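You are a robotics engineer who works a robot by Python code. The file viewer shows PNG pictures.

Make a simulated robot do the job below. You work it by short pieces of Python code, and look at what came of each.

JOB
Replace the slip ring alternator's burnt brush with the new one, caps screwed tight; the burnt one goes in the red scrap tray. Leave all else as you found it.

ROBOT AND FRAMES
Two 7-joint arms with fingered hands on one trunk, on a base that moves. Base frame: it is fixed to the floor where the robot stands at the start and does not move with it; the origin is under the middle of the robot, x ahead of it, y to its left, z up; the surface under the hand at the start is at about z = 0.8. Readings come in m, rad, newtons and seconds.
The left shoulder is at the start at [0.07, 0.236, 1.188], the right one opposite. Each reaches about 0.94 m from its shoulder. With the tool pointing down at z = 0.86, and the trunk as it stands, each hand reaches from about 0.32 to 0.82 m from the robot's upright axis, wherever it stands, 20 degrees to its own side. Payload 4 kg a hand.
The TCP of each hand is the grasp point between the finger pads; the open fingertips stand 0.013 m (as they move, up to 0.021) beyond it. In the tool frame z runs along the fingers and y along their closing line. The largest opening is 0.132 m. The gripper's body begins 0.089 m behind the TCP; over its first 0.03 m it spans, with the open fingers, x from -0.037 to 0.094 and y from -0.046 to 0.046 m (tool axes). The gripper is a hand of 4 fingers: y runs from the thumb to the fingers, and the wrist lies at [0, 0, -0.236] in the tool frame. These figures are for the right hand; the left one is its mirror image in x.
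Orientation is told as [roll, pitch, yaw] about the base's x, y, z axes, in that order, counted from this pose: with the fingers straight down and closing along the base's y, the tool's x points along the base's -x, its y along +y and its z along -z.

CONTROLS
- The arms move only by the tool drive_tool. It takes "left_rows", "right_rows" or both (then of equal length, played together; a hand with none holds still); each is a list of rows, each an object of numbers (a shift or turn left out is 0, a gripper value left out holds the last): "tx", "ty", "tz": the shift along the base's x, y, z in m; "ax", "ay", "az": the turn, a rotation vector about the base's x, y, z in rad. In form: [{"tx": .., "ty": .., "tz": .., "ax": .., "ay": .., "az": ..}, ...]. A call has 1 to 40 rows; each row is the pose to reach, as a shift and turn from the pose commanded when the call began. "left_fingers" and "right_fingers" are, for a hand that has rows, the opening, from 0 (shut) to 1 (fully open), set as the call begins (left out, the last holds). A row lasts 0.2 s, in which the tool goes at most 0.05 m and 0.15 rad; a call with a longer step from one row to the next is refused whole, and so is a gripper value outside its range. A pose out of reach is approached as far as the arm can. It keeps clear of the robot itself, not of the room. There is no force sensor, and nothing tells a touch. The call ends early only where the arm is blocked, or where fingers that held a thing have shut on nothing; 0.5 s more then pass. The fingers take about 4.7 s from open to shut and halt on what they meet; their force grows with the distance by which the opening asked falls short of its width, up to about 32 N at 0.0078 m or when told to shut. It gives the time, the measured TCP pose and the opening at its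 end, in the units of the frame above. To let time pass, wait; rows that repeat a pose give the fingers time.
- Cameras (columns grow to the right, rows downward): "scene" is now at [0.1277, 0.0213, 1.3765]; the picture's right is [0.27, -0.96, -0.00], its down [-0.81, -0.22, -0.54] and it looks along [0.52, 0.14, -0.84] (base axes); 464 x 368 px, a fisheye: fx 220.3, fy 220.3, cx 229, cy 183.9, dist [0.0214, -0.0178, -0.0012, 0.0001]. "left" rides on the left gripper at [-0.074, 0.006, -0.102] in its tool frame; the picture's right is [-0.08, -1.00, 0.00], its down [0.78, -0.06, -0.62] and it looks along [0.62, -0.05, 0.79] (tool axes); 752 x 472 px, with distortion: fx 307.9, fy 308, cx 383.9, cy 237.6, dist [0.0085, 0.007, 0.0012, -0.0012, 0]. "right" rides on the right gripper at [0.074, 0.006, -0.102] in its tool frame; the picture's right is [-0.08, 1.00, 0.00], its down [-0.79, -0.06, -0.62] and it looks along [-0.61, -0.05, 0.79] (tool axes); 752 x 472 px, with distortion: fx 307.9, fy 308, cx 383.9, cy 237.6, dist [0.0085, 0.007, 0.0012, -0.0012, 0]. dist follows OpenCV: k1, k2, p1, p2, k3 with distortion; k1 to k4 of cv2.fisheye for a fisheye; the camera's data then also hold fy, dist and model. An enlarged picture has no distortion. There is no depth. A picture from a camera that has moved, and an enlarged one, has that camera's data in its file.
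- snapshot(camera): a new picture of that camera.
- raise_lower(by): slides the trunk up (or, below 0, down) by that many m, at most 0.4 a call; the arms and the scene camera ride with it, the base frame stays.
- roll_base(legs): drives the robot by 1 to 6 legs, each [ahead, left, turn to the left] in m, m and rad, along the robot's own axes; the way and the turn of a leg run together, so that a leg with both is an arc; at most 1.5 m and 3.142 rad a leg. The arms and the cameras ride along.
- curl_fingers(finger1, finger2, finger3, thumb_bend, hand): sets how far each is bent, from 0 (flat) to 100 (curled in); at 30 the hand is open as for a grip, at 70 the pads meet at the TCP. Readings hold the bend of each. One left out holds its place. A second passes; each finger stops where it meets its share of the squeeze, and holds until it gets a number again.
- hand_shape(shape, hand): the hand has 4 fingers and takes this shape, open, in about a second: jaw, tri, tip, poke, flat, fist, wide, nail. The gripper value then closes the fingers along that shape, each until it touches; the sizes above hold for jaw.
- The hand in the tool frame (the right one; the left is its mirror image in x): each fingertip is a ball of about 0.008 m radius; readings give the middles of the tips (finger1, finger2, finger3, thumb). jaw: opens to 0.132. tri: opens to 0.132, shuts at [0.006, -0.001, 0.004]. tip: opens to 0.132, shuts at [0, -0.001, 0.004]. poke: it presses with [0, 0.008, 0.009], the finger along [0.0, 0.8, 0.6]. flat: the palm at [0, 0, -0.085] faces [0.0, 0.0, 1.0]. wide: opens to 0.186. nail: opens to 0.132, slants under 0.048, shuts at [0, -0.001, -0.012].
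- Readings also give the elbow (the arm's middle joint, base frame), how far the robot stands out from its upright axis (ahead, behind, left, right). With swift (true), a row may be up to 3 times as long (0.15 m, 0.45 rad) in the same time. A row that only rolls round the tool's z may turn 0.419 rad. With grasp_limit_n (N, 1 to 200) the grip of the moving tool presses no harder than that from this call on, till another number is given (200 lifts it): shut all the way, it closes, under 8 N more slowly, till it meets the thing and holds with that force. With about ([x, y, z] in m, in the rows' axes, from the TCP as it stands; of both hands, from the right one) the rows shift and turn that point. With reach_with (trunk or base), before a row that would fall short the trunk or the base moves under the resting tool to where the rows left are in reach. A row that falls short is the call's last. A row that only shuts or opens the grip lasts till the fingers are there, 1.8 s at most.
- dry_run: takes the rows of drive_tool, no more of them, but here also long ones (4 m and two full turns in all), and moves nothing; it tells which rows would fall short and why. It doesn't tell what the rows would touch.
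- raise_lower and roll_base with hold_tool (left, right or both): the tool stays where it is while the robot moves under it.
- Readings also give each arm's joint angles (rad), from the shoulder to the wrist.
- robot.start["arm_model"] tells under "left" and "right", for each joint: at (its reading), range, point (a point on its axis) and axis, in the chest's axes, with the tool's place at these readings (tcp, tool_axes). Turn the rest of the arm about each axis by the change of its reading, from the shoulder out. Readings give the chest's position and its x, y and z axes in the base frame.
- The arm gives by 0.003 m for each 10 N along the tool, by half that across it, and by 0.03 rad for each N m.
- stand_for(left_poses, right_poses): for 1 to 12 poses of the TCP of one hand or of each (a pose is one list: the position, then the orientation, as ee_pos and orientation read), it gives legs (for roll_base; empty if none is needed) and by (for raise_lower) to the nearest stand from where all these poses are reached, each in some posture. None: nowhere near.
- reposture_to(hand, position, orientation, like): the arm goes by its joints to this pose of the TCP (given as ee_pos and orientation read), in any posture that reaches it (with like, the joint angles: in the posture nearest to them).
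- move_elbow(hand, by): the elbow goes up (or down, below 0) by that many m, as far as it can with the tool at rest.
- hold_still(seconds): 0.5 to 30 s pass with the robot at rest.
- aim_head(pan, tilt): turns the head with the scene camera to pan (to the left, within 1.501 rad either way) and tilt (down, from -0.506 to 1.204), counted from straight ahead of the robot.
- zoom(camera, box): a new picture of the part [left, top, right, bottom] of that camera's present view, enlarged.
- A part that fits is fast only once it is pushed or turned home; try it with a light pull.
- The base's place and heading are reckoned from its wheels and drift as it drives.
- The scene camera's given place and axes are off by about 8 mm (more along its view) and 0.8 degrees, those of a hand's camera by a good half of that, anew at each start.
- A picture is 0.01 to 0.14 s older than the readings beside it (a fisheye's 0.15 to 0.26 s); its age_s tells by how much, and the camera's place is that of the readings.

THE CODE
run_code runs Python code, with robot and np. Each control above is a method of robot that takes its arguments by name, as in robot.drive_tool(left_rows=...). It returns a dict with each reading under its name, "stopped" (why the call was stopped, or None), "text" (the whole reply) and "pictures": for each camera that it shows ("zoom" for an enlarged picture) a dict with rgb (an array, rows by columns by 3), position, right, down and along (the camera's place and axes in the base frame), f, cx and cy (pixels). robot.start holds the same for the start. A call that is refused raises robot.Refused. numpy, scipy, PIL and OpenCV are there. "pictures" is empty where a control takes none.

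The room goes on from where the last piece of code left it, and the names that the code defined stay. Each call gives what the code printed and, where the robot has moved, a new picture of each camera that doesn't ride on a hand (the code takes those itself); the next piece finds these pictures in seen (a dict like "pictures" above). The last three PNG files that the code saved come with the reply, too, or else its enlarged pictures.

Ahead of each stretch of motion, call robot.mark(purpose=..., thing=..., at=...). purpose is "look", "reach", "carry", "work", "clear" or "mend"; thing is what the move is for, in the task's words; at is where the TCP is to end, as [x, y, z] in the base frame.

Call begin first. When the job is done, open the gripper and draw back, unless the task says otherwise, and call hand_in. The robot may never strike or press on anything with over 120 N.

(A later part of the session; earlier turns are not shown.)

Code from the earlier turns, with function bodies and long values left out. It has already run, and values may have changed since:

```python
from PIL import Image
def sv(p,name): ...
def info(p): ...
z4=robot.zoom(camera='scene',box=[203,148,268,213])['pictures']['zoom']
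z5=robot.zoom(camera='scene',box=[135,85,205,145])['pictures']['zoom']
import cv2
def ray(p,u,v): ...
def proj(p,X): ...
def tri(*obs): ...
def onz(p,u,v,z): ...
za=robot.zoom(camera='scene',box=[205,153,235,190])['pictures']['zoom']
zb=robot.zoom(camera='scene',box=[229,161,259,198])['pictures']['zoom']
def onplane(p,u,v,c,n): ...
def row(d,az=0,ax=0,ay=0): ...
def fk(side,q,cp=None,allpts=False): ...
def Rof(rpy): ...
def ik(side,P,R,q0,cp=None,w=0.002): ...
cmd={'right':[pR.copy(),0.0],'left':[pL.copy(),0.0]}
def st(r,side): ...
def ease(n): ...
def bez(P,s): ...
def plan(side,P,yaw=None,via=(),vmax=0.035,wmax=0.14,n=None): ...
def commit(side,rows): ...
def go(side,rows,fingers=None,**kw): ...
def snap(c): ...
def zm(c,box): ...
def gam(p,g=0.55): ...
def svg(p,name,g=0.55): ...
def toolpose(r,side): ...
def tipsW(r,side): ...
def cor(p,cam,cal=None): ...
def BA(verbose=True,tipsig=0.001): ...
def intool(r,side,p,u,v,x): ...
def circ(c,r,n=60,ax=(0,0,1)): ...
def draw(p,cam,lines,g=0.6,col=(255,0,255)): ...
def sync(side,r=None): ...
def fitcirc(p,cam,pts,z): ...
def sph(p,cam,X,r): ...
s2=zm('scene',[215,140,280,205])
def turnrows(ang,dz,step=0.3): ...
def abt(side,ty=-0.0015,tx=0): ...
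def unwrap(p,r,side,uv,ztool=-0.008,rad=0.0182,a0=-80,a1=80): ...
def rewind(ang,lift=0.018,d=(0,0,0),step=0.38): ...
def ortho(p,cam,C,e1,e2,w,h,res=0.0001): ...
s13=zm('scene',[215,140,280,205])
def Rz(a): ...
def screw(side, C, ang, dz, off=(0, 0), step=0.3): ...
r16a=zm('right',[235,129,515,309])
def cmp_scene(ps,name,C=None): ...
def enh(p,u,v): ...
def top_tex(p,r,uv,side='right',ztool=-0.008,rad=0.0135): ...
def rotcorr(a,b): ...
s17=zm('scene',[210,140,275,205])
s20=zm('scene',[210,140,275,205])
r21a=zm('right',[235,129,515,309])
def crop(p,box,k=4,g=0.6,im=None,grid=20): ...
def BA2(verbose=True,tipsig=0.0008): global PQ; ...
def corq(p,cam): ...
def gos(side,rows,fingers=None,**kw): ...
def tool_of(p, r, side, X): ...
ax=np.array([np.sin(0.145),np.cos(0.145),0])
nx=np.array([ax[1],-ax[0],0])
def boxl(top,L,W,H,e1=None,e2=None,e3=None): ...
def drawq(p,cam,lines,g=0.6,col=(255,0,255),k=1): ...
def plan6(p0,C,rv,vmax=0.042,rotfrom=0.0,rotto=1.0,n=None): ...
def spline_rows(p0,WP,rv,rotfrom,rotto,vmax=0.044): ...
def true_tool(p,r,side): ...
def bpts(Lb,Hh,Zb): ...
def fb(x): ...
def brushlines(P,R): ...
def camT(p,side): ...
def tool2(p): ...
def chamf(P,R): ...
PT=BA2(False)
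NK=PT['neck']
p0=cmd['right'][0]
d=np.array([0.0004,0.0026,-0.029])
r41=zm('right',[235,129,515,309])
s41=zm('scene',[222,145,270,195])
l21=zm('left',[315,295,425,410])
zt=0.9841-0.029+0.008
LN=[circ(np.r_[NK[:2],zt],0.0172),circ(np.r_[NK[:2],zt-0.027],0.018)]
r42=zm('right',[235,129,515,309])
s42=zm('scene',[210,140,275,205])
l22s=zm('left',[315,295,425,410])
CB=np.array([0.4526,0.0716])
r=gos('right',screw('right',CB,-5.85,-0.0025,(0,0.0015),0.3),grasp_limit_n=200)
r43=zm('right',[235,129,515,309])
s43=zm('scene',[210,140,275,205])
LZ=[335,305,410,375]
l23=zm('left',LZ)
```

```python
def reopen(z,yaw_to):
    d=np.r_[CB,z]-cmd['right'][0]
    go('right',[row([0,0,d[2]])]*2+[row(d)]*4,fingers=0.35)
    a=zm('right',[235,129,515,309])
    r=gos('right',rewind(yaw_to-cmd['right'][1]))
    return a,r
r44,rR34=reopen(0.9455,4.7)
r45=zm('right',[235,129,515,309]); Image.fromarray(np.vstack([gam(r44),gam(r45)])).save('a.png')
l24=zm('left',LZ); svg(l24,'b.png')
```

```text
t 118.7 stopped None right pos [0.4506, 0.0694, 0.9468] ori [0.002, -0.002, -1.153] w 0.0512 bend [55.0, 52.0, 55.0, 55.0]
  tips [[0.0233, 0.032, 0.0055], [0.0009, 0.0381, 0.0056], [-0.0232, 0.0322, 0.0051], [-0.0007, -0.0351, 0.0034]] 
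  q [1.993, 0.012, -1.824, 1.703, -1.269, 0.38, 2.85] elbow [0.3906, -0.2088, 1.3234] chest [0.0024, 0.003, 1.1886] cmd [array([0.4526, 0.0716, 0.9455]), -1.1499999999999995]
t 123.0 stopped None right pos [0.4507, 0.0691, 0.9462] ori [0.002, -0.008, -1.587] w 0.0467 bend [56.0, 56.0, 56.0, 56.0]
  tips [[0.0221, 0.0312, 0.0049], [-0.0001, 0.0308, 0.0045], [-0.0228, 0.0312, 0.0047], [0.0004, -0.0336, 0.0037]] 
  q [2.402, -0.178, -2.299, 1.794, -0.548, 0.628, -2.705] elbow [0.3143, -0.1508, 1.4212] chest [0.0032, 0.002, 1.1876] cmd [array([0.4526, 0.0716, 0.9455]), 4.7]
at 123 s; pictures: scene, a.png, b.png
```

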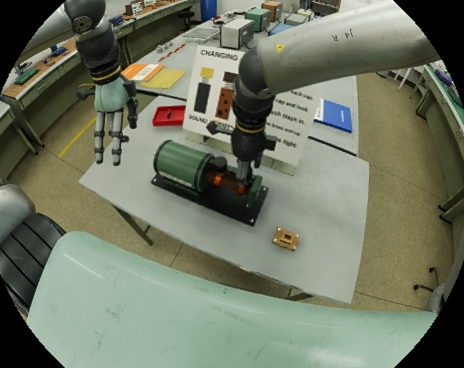

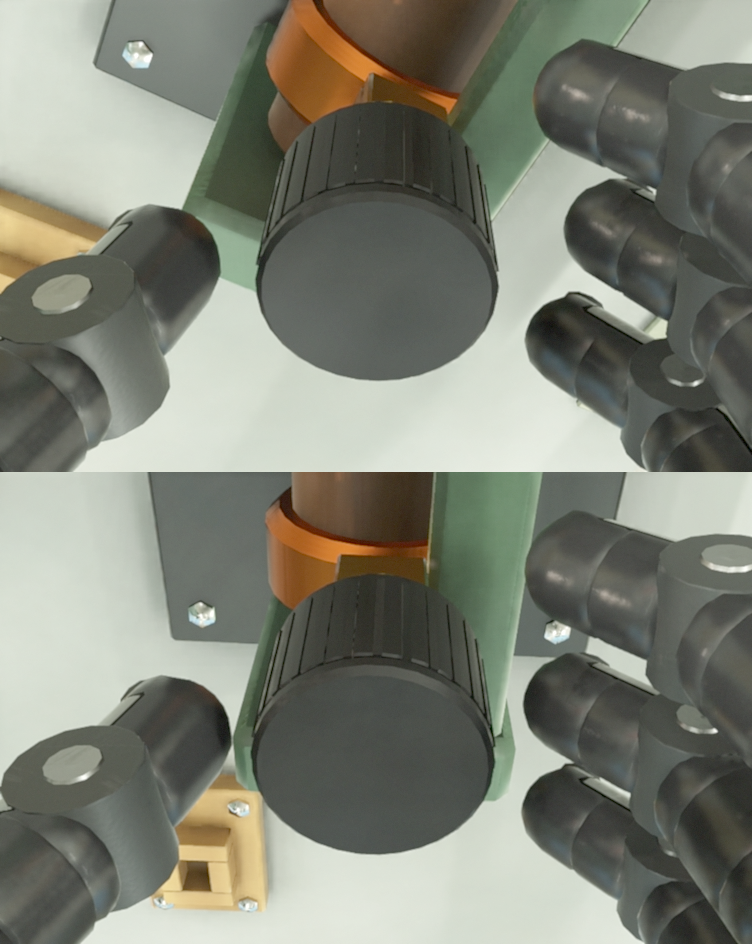

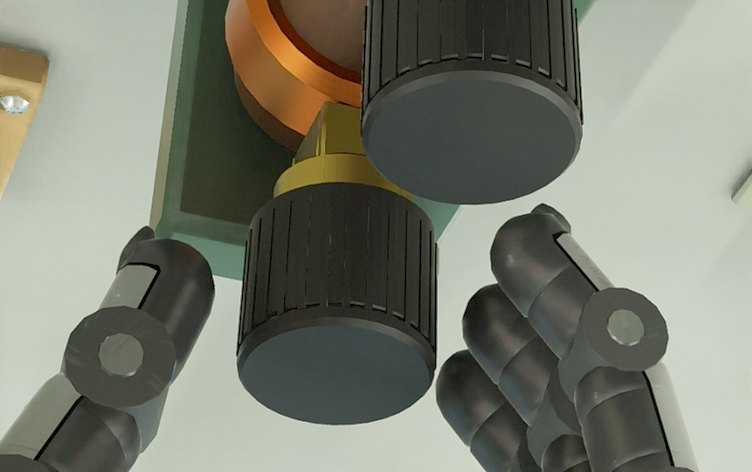

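```python
def grip_turn(ang,dz,step=0.3):
    r=go('right',[row([0,0,0])]*5,fingers=0.0)
    a=zm('right',[235,129,515,309]); ft=np.array(r['right_fingertips']); off=float(np.clip((ft[1,1]+ft[3,1])/2,0,0.002))
    r=gos('right',screw('right',CB,ang,dz,(0,off),step))
    return a,zm('right',[235,129,515,309]),r
r46,r47,rR35=grip_turn(-5.85,-0.0018)
Image.fromarray(np.vstack([gam(r46),gam(r47)])).save('a.png')
l25=zm('left',LZ); svg(l25,'b.png')
```

```text
t 126.3 stopped None right pos [0.4493, 0.0689, 0.9458] ori [0.002, -0.009, -1.586] w 0.0208 bend [72.0, 61.0, 72.0, 61.0]
  tips [[0.0229, 0.0042, 0.0044], [0.0001, 0.0241, 0.0054], [-0.023, 0.0034, 0.0046], [0.0006, -0.0229, 0.0036]] 
  q [2.402, -0.178, -2.299, 1.796, -0.548, 0.625, -2.7] elbow [0.3143, -0.1508, 1.4212] chest [0.0028, 0.0021, 1.1876] cmd [array([0.4526, 0.0716, 0.9455]), 4.7]
t 131.4 stopped None right pos [0.4491, 0.0675, 0.944] ori [0.002, -0.001, -1.163] w 0.0203 bend [72.0, 61.0, 72.0, 61.0]
  tips [[0.0229, 0.0042, 0.0044], [-0.0001, 0.0235, 0.0036], [-0.023, 0.0034, 0.0046], [0.0006, -0.0229, 0.0036]] 
  q [1.983, 0.014, -1.82, 1.705, -1.272, 0.37, 2.859] elbow [0.3936, -0.2071, 1.3213] chest [0.0033, 0.0016, 1.1884] cmd [array([0.4521, 0.0714, 0.9437]), -1.1499999999999995]
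at 131 s; pictures: scene, a.png, b.png
```

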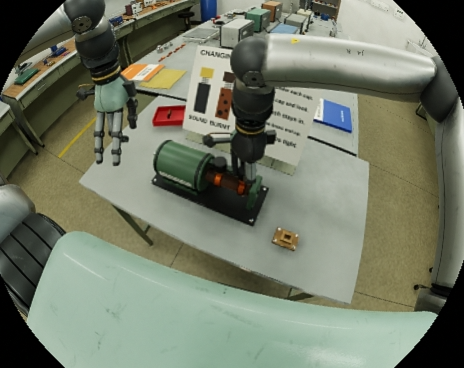

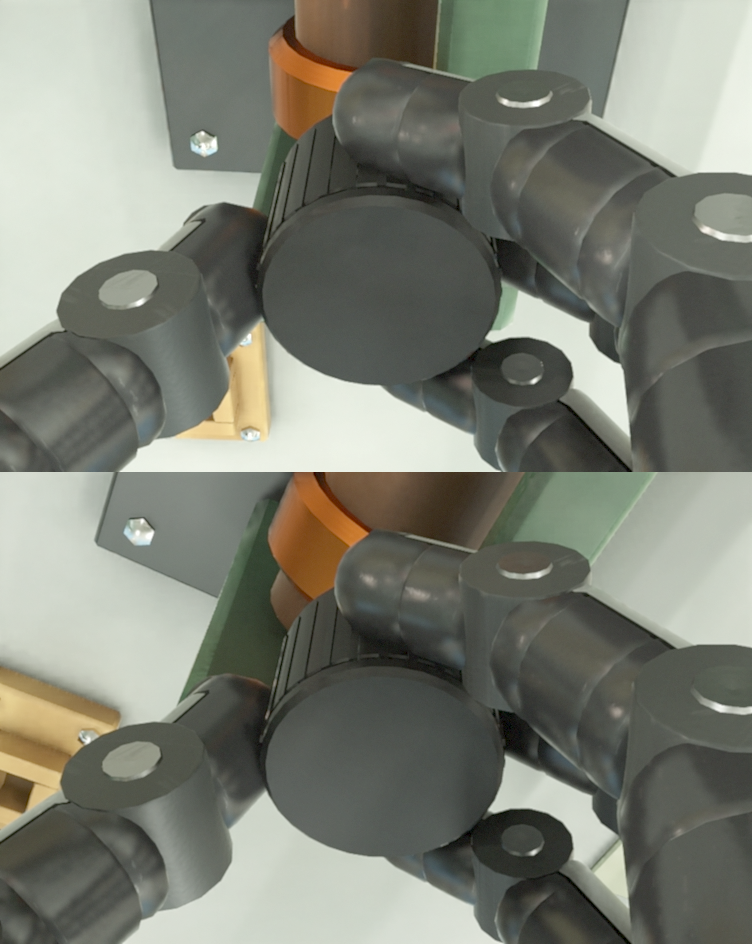

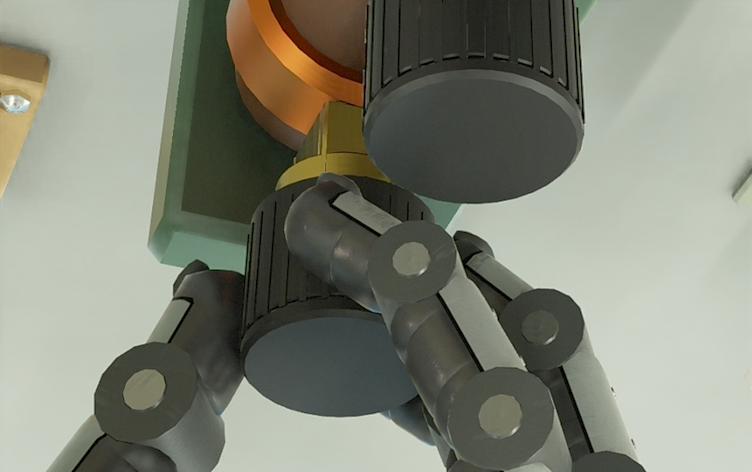

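```python
r48,rR36=reopen(0.9445,4.7)
l26=zm('left',LZ)
r49,r50,rR37=grip_turn(-5.85,-0.0017)
Image.fromarray(np.vstack([gam(r49),gam(r50)])).save('a.png')
l27=zm('left',LZ); Image.fromarray(np.hstack([gam(p)[:,200:600] for p in (l24,l26,l27)])).save('b.png')
s44=zm('scene',[210,140,275,205]); cmp_scene([z4,s2,s43,s44],'d.png')
```

```text
t 133.7 stopped None right pos [0.4505, 0.0696, 0.9447] ori [-0.001, 0.0, -1.156] w 0.0467 bend [56.0, 56.0, 56.0, 56.0]
  tips [[0.023, 0.031, 0.0054], [-0.0004, 0.0313, 0.0049], [-0.0234, 0.0324, 0.0048], [-0.0001, -0.0329, 0.0043]] 
  q [1.984, 0.012, -1.82, 1.702, -1.274, 0.375, 2.848] elbow [0.3948, -0.21, 1.3202] chest [0.0036, 0.0021, 1.1885] cmd [array([0.4526, 0.0716, 0.9445]), -1.1499999999999995]
t 137.9 stopped None right pos [0.4494, 0.0688, 0.9452] ori [-0.001, -0.005, -1.591] w 0.0466 bend [56.0, 56.0, 56.0, 56.0]
  tips [[0.023, 0.031, 0.0054], [-0.0004, 0.0313, 0.0049], [-0.0239, 0.0311, 0.0053], [-0.0001, -0.0329, 0.0043]] 
  q [2.398, -0.175, -2.293, 1.792, -0.553, 0.628, -2.704] elbow [0.3168, -0.1519, 1.4228] chest [0.004, 0.0021, 1.1866] cmd [array([0.4526, 0.0716, 0.9445]), 4.7]
t 141.0 stopped None right pos [0.4512, 0.0682, 0.9448] ori [-0.002, -0.006, -1.593] w 0.0206 bend [72.0, 61.0, 72.0, 60.0]
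  tips [[0.0221, 0.0021, 0.0042], [0.0004, 0.0227, 0.0052], [-0.023, 0.0049, 0.0037], [0.0006, -0.0236, 0.003]] 
  q [2.396, -0.175, -2.295, 1.794, -0.555, 0.625, -2.7] elbow [0.3162, -0.1501, 1.4197] chest [0.0035, 0.0022, 1.1866] cmd [array([0.4526, 0.0716, 0.9445]), 4.7]
t 146.0 stopped None right pos [0.4491, 0.069, 0.9427] ori [0.003, -0.005, -1.154] w 0.02 bend [72.0, 61.0, 71.0, 60.0]
  tips [[0.0221, 0.0021, 0.0042], [0.0001, 0.0242, 0.005], [-0.0223, 0.0054, 0.0058], [-0.0002, -0.0224, 0.0024]] 
  q [1.983, 0.01, -1.82, 1.703, -1.276, 0.368, 2.852] elbow [0.3912, -0.2118, 1.3186] chest [0.003, 0.0019, 1.1872] cmd [array([0.4526, 0.0716, 0.9428]), -1.1499999999999995]
at 146 s; pictures: scene, a.png, b.png, d.png
```

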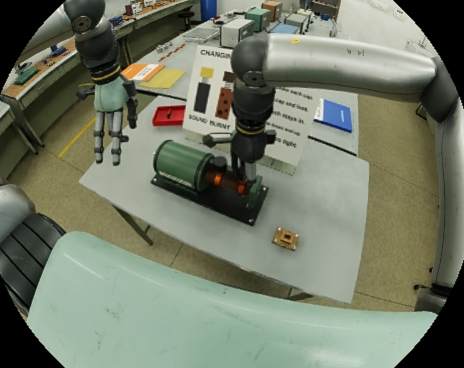

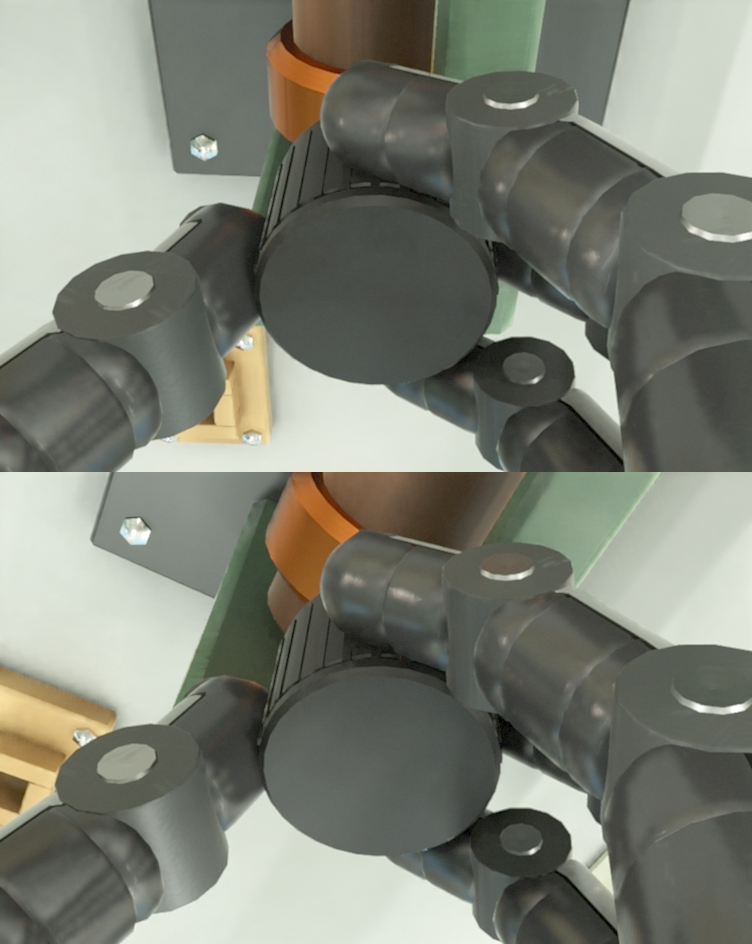

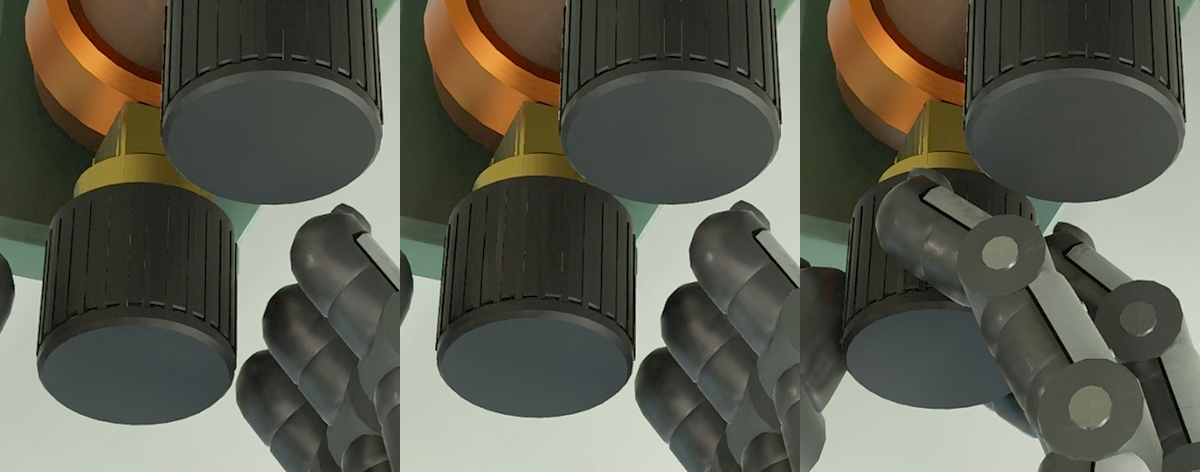

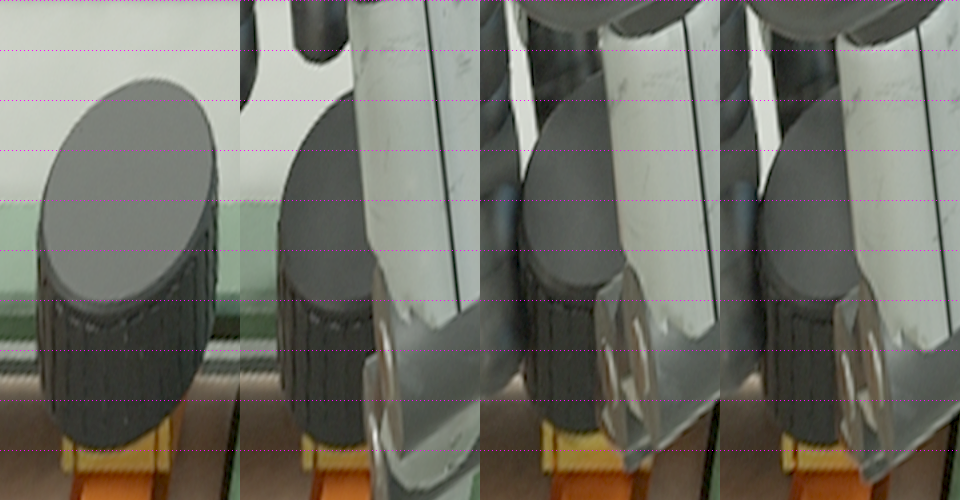

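```python
r51,rR38=reopen(0.9435,3.75)
l28=zm('left',LZ)
r52,r53,rR39=grip_turn(-2.805,-0.001,0.25)
Image.fromarray(np.vstack([gam(r52),gam(r53)])).save('a.png')
l29=zm('left',LZ); Image.fromarray(np.hstack([gam(p)[:,200:600] for p in (l26,l28,l29)])).save('b.png')
s45=zm('scene',[210,140,275,205]); cmp_scene([z4,s2,s44,s45],'d.png')
```

```text
t 148.4 stopped None right pos [0.4507, 0.0702, 0.9441] ori [0.0, -0.006, -1.152] w 0.0469 bend [56.0, 56.0, 56.0, 56.0]
  tips [[0.0224, 0.0312, 0.0051], [-0.0006, 0.0323, 0.0051], [-0.0231, 0.0319, 0.0051], [-0.0007, -0.034, 0.0034]] 
  q [1.983, 0.009, -1.819, 1.696, -1.278, 0.374, 2.843] elbow [0.3919, -0.2076, 1.32] chest [0.0035, 0.0024, 1.1872] cmd [array([0.4526, 0.0716, 0.9435]), -1.1499999999999995]
t 152.0 stopped None right pos [0.4502, 0.0706, 0.9445] ori [0.007, -0.004, -2.539] w 0.0469 bend [56.0, 56.0, 56.0, 56.0]
  tips [[0.0224, 0.0312, 0.0051], [-0.0006, 0.0323, 0.0051], [-0.0231, 0.0319, 0.0051], [-0.0007, -0.034, 0.0034]] 
  q [2.34, -0.14, -2.229, 1.78, -0.672, 0.602, -1.805] elbow [0.329, -0.1624, 1.4098] chest [0.004, 0.0024, 1.1883] cmd [array([0.4526, 0.0716, 0.9435]), 3.75]
t 155.1 stopped None right pos [0.4488, 0.0703, 0.945] ori [0.005, -0.005, -2.543] w 0.0202 bend [73.0, 60.0, 71.0, 61.0]
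  tips [[0.0232, 0.0014, 0.0041], [0.0, 0.0253, 0.005], [-0.0232, 0.0058, 0.0039], [-0.0001, -0.0224, 0.0017]] 
  q [2.34, -0.143, -2.229, 1.782, -0.672, 0.6, -1.799] elbow [0.3252, -0.1627, 1.4104] chest [0.0037, 0.0025, 1.1883] cmd [array([0.4526, 0.0716, 0.9435]), 3.75]
t 158.6 stopped None right pos [0.4553, 0.0654, 0.9439] ori [0.002, 0.004, 0.952] w 0.0178 bend [78.0, 58.0, 73.0, 62.0]
  tips [[0.0228, -0.0111, -0.0016], [0.0001, 0.0283, 0.0039], [-0.0234, 0.0017, 0.0038], [0.0002, -0.0181, 0.0001]] 
  q [2.014, 0.009, -1.862, 1.696, -1.232, 0.405, 0.74] elbow [0.3856, -0.2108, 1.3291] chest [0.0052, -0.0003, 1.188] cmd [array([0.4538, 0.0708, 0.9425]), 0.9449999999999998]
at 159 s; pictures: scene, a.png, b.png, d.png
```

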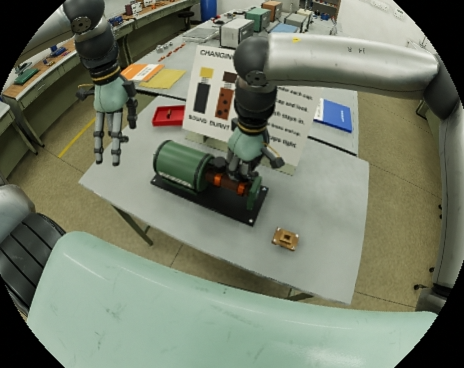

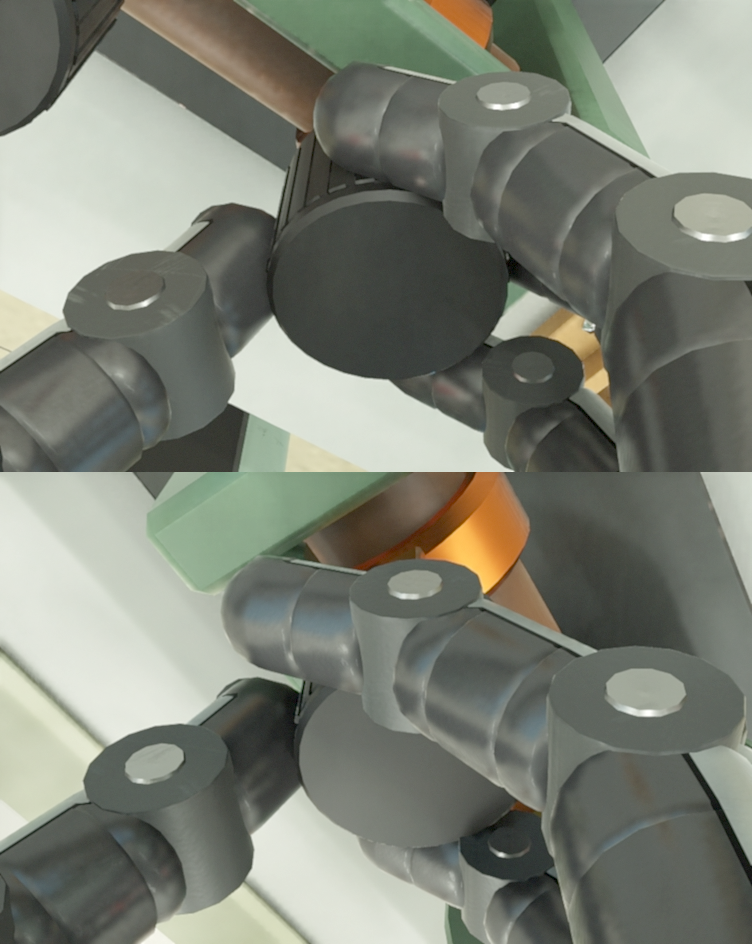

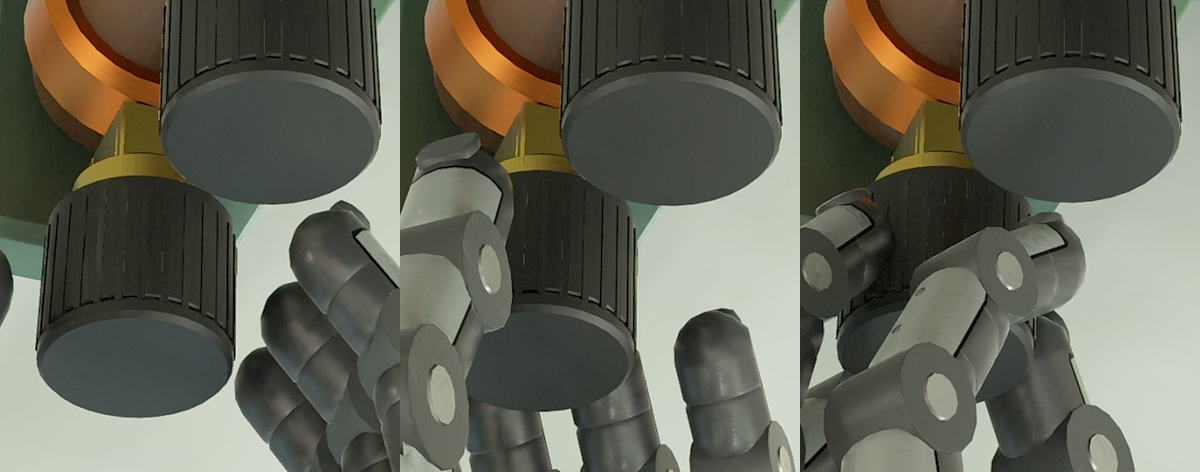

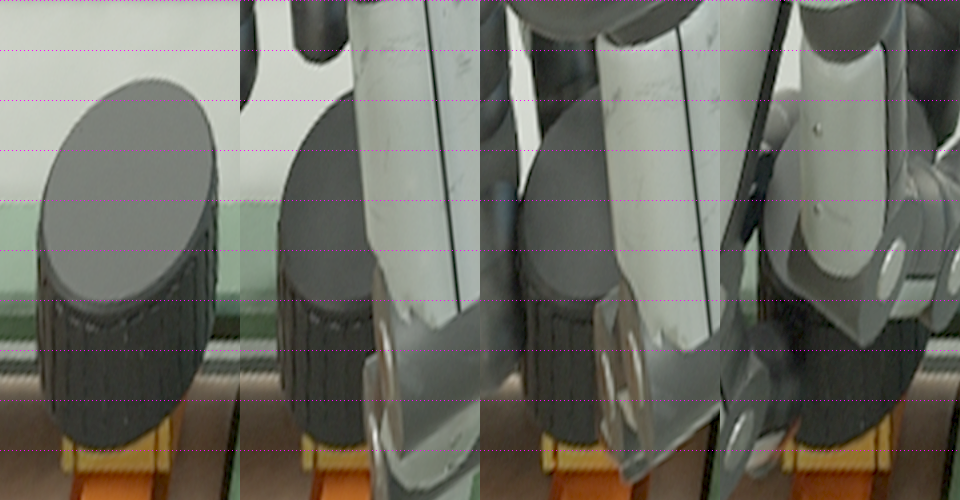

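```python
r=gos('right',screw('right',CB,-0.336,0,(0,0.0025),0.1)); rR40=r
l30=zm('left',LZ); r54=zm('right',[235,129,515,309]); svg(r54,'a.png')
def align_left(ps,box=(230,140,450,340),k=3):
    ref=cv2.cvtColor(np.asarray(ps[0]['rgb']),cv2.COLOR_RGB2GRAY).astype(np.float32); out=[]
    for p in ps:
        g=cv2.cvtColor(np.asarray(p['rgb']),cv2.COLOR_RGB2GRAY).astype(np.float32); W=np.eye(2,3,dtype=np.float32)
        cc,W=cv2.findTransformECC(ref[5:128,150:600],g[5:128,150:600],W,cv2.MOTION_TRANSLATION)
        im=cv2.warpAffine(gam(p,0.45),W,(752,472),flags=cv2.INTER_CUBIC+cv2.WARP_INVERSE_MAP); out.append(crop(p,box,k,im=im))
    return out
Image.fromarray(np.vstack(align_left([l28,l29,l30],(230,140,450,240),4))).save('b.png')
```

```text
t 160.0 stopped None right pos [0.4548, 0.0638, 0.9447] ori [0.002, -0.001, 0.63] w 0.0167 bend [79.0, 57.0, 72.0, 63.0]
  tips [[0.0235, -0.0126, -0.0014], [0.0001, 0.0283, 0.0039], [-0.0229, 0.0029, 0.0044], [-0.0001, -0.0167, 0.001]] 
  q [2.028, 0.012, -1.876, 1.712, -1.208, 0.407, 1.075] elbow [0.3878, -0.2093, 1.3341] chest [0.0039, 0.0001, 1.188] cmd [array([0.454 , 0.0695, 0.9425]), 0.6089999999999998]
at 160 s; pictures: scene, a.png, b.png
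```

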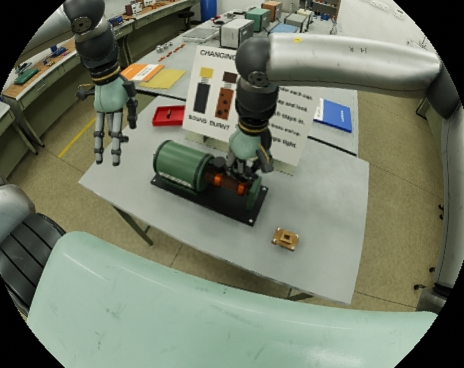

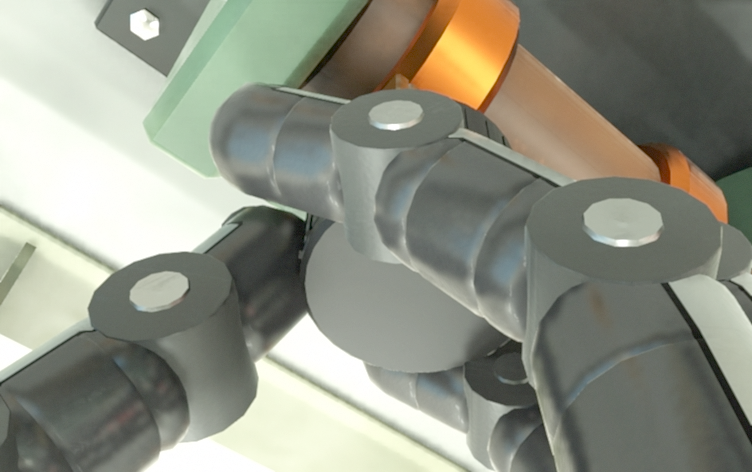

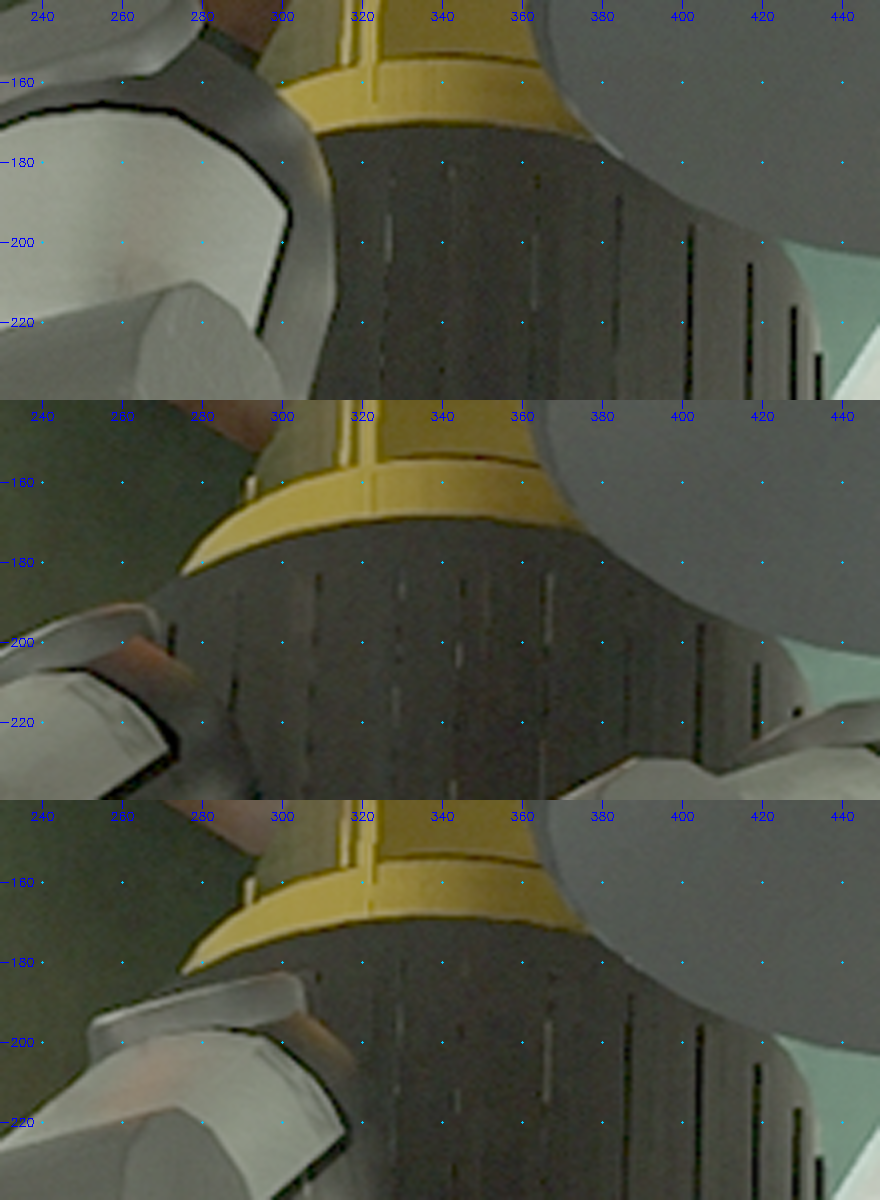

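```python
Rhome=np.array([0.45,-0.2,1.08])
robot.mark(purpose='clear',thing='right brush cap',at=Rhome.tolist())
d=np.r_[CB,0.9435]-cmd['right'][0]
r=go('right',[row([0,0,d[2]],0.02)]*3+[row(d,0.02)]*7,fingers=0.36); rR41=r
r55=zm('right',[235,129,515,309]); svg(r55,'a.png')
l31=zm('left',LZ); svg(l31,'b.png')
```

```text
t 162.4 stopped None right pos [0.4513, 0.0688, 0.9441] ori [0.001, 0.002, 0.622] w 0.0496 bend [56.0, 54.0, 56.0, 55.0]
  tips [[0.0235, 0.0314, 0.0058], [0.0004, 0.0348, 0.0048], [-0.0234, 0.0307, 0.0053], [-0.0001, -0.0335, 0.003]] 
  q [2.025, 0.003, -1.873, 1.709, -1.208, 0.408, 1.093] elbow [0.3865, -0.2039, 1.3347] chest [0.0036, 0.0006, 1.1876] cmd [array([0.4526, 0.0716, 0.9435]), 0.6289999999999998]
at 162 s; pictures: scene, a.png, b.png
```

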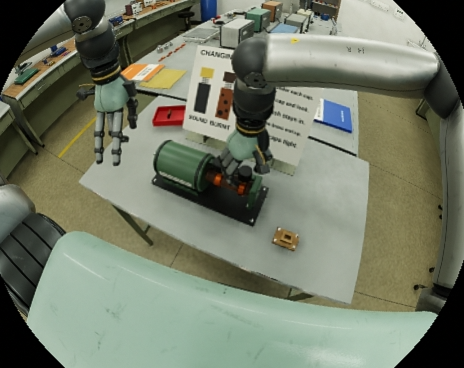

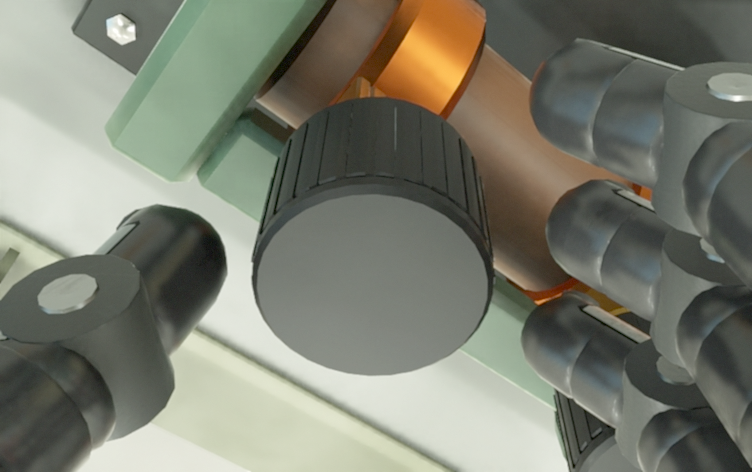

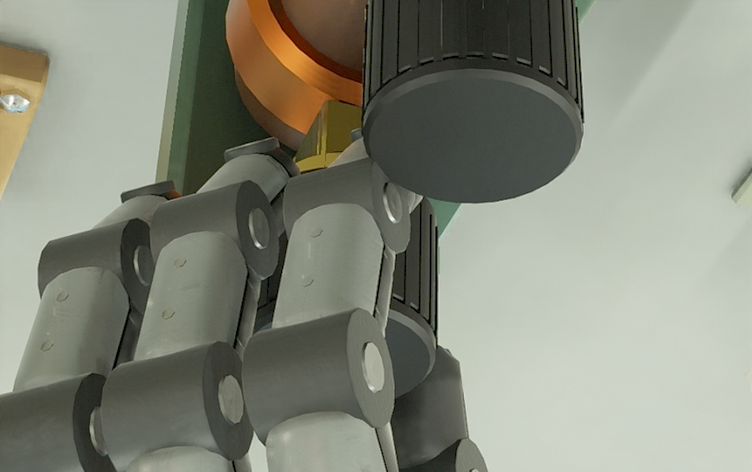

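```python
def gap(p,C):
    im=ortho(p,'scene',C-nx*0.012+[0,0,-0.04],-ax,[0,0,1],0.04,0.04,0.0001).astype(float)
    res=[]
    for x in range(120,200,8):
        g=im[:,x:x+8,1].mean(1); g=cv2.GaussianBlur(g[:,None],(0,0),2).ravel(); dg=np.gradient(g)
        a=np.argmax(dg[120:260])+120; b=np.argmin(dg[a:a+100])+a; res.append((b-a)*0.1)
    return im.astype(np.uint8),np.round(res,1)
ims=[]
for nm,p,C in [('A start',za,PT['capA']),('B start',zb,PT['capB']),('A z4',z4,PT['capA']),('B z4',z4,PT['capB']),('A now',s45,PT['capA']),('B now',s45,PT['capB'])]:
    im,g=gap(p,C); print(nm,g); ims.append(im)
Image.fromarray(np.vstack([np.hstack(ims[0::2]),np.hstack(ims[1::2])])).save('g.png')
```

```text
A start [9.6 3.5 4.  4.2 3.9 3.6 3.6 3.9 3.6 4. ]
B start [5.2 4.5 4.6 4.1 3.9 3.5 3.8 3.4 3.7 3.5]
A z4 [4.3 4.6 3.5 5.4 3.4 3.7 3.3 3.9 4.  4.1]
B z4 [2.4 4.5 4.4 4.  3.9 3.6 4.  3.3 3.9 3.7]
A now [4.4 7.6 3.7 3.9 3.3 3.8 3.4 3.8 3.8 3.9]
B now [4.9 4.3 4.3 4.2 4.  3.5 3.8 3.5 3.7 3.4]
at 162 s; pictures: g.png
```

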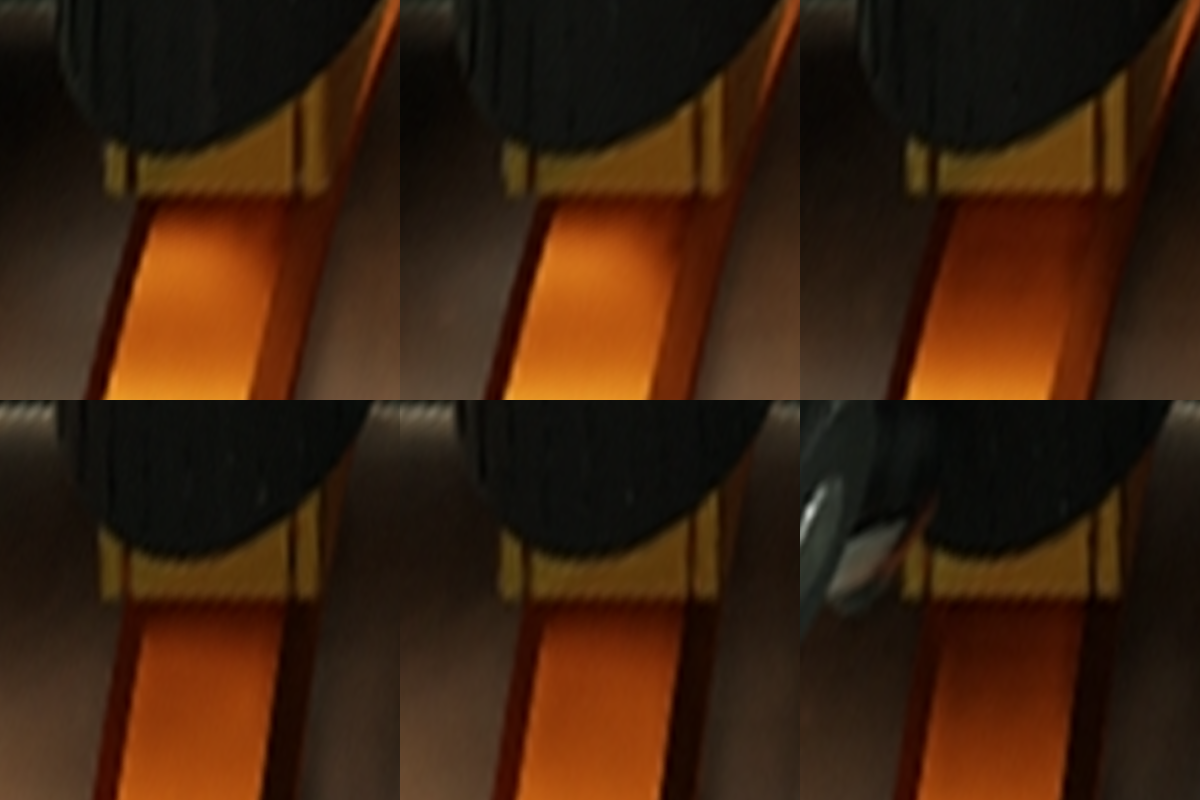

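```python
robot.mark(purpose='clear',thing='right brush cap',at=Rhome.tolist())
r=gos('right',[row([0,0,z]) for z in (0.008,0.024,0.045)])
p0=cmd['right'][0]
rows=plan('right',Rhome,0.2,via=[p0+[0,-0.01,0.08]],vmax=0.03)
t=robot.dry_run(right_rows=rows)['text']; assert t.startswith('every row'),t
r=robot.drive_tool(right_rows=rows,left_rows=[row([0,0,0])]*len(rows),right_fingers=0.95,left_fingers=0.8); commit('right',rows); st(r,'right'); st(r,'left')
l32=zm('left',LZ); Image.fromarray(np.vstack(align_left([l30,l32],(230,140,450,240),4))).save('a.png')
f1=zm('scene',[135,40,325,260]); f2=zm('scene',[203,148,268,213]); f3=zm('scene',[135,85,205,145])
Image.fromarray(np.vstack([np.hstack([z4['rgb'],f2['rgb']]),np.hstack([z5['rgb'],f3['rgb']])])).save('b.png'); sv(f1,'c.png')
print(gap(f2,PT['capA'])[1],gap(f2,PT['capB'])[1])
```

```text
t 163.6 stopped None right pos [0.4514, 0.0707, 0.9895] ori [0.001, 0.002, 0.622] w 0.048 bend [56.0, 55.0, 56.0, 55.0]
  tips [[0.0235, 0.0314, 0.0058], [0.0007, 0.032, 0.0051], [-0.0234, 0.0307, 0.0053], [-0.0001, -0.0335, 0.003]] 
  q [2.135, 0.007, -1.861, 1.702, -1.208, 0.52, 1.089] elbow [0.3678, -0.2083, 1.368] chest [0.0028, 0.0031, 1.1876] cmd [array([0.4526, 0.0716, 0.9885]), 0.6289999999999998]
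t 167.0 stopped None right pos [0.4483, -0.2028, 1.0798] ori [0.0, -0.003, 0.196] w 0.1253 bend [32.0, 32.0, 32.0, 32.0]
  tips [[0.0226, 0.071, 0.0049], [-0.0001, 0.0706, 0.0047], [-0.0232, 0.0718, 0.0049], [0.0002, -0.0731, 0.0035]] 
  q [2.541, 0.653, -2.157, 2.058, -1.288, 0.677, 1.082] elbow [0.2489, -0.4271, 1.4193] chest [0.0039, 0.0005, 1.1863] cmd [array([ 0.45, -0.2 ,  1.08]), 0.2]
t 167.0 stopped None left pos [0.4102, 0.3478, 1.0577] ori [-0.001, 0.001, 1.705] w 0.1042 bend [2.0, 38.0, 1.0, 39.0]
  tips [[-0.0226, 0.1023, -0.012], [-0.0003, 0.0601, 0.006], [0.0225, 0.1029, -0.0121], [0.0003, -0.0621, 0.0041]] 
  q [2.759, 0.997, -2.433, 2.145, -1.463, 0.572, -0.522] elbow [0.1707, 0.5176, 1.3715] chest [0.0039, 0.0005, 1.1863] cmd [array([0.41, 0.35, 1.06]), 1.7]
[4.6 4.  4.2 3.9 3.7 3.9 3.7 3.8 3.9 4. ] [4.8 4.3 4.7 4.2 4.  3.7 3.9 3.6 3.9 3.8]
at 167 s; pictures: scene, a.png, b.png, c.png
```

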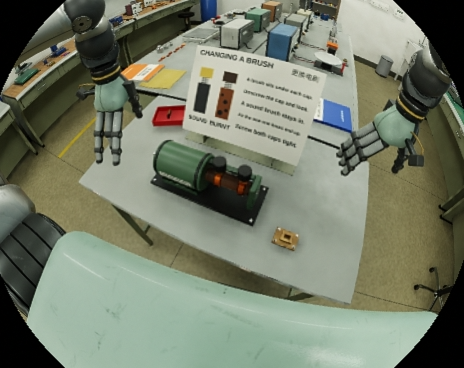

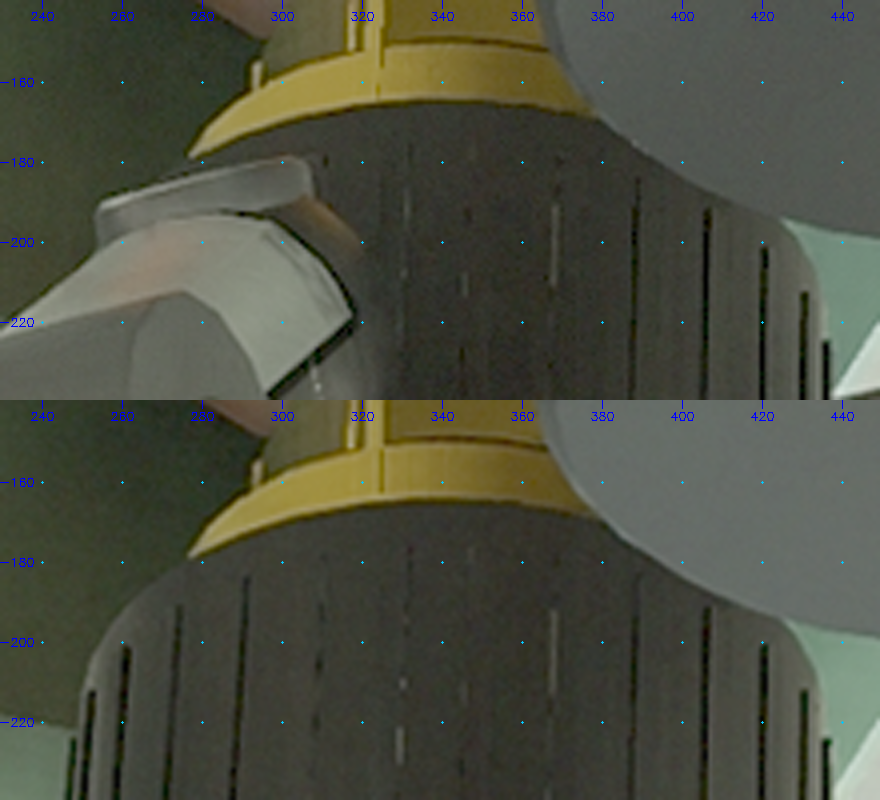

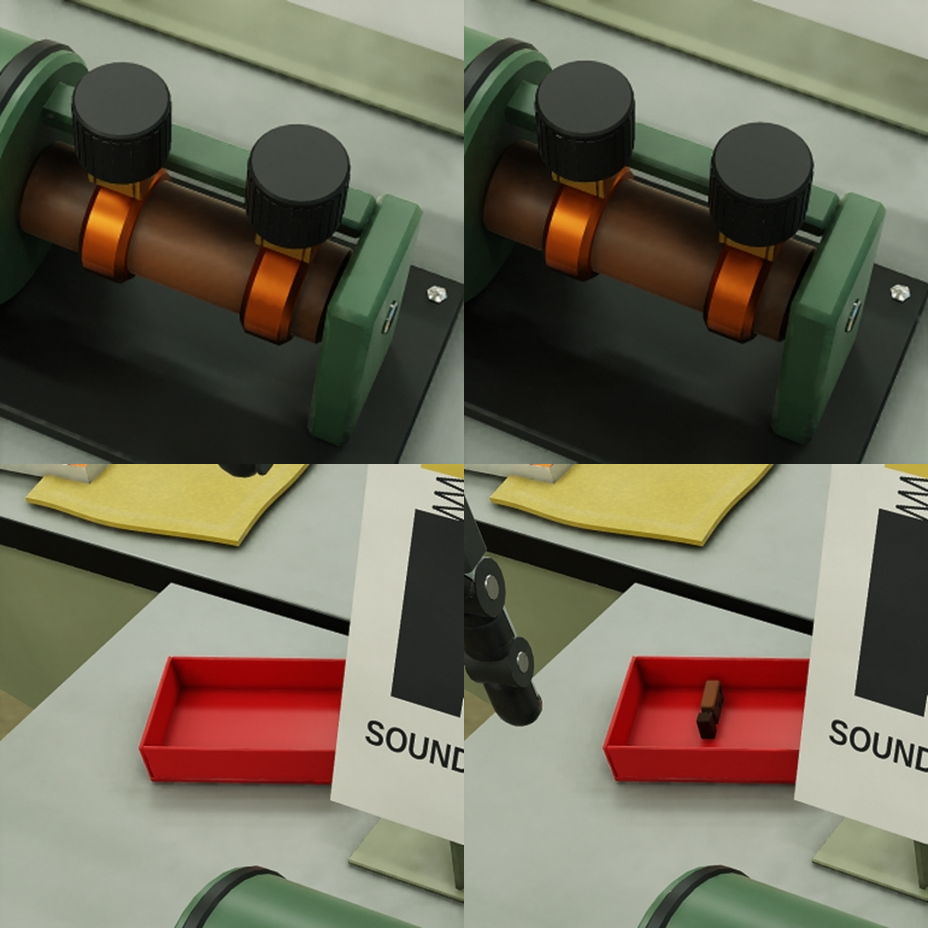

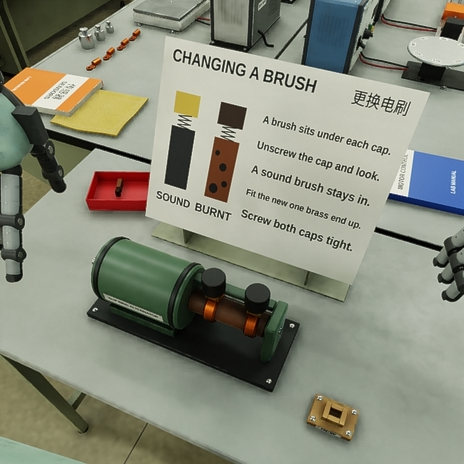

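Request:
hand_in()

```text
Handed in.
```

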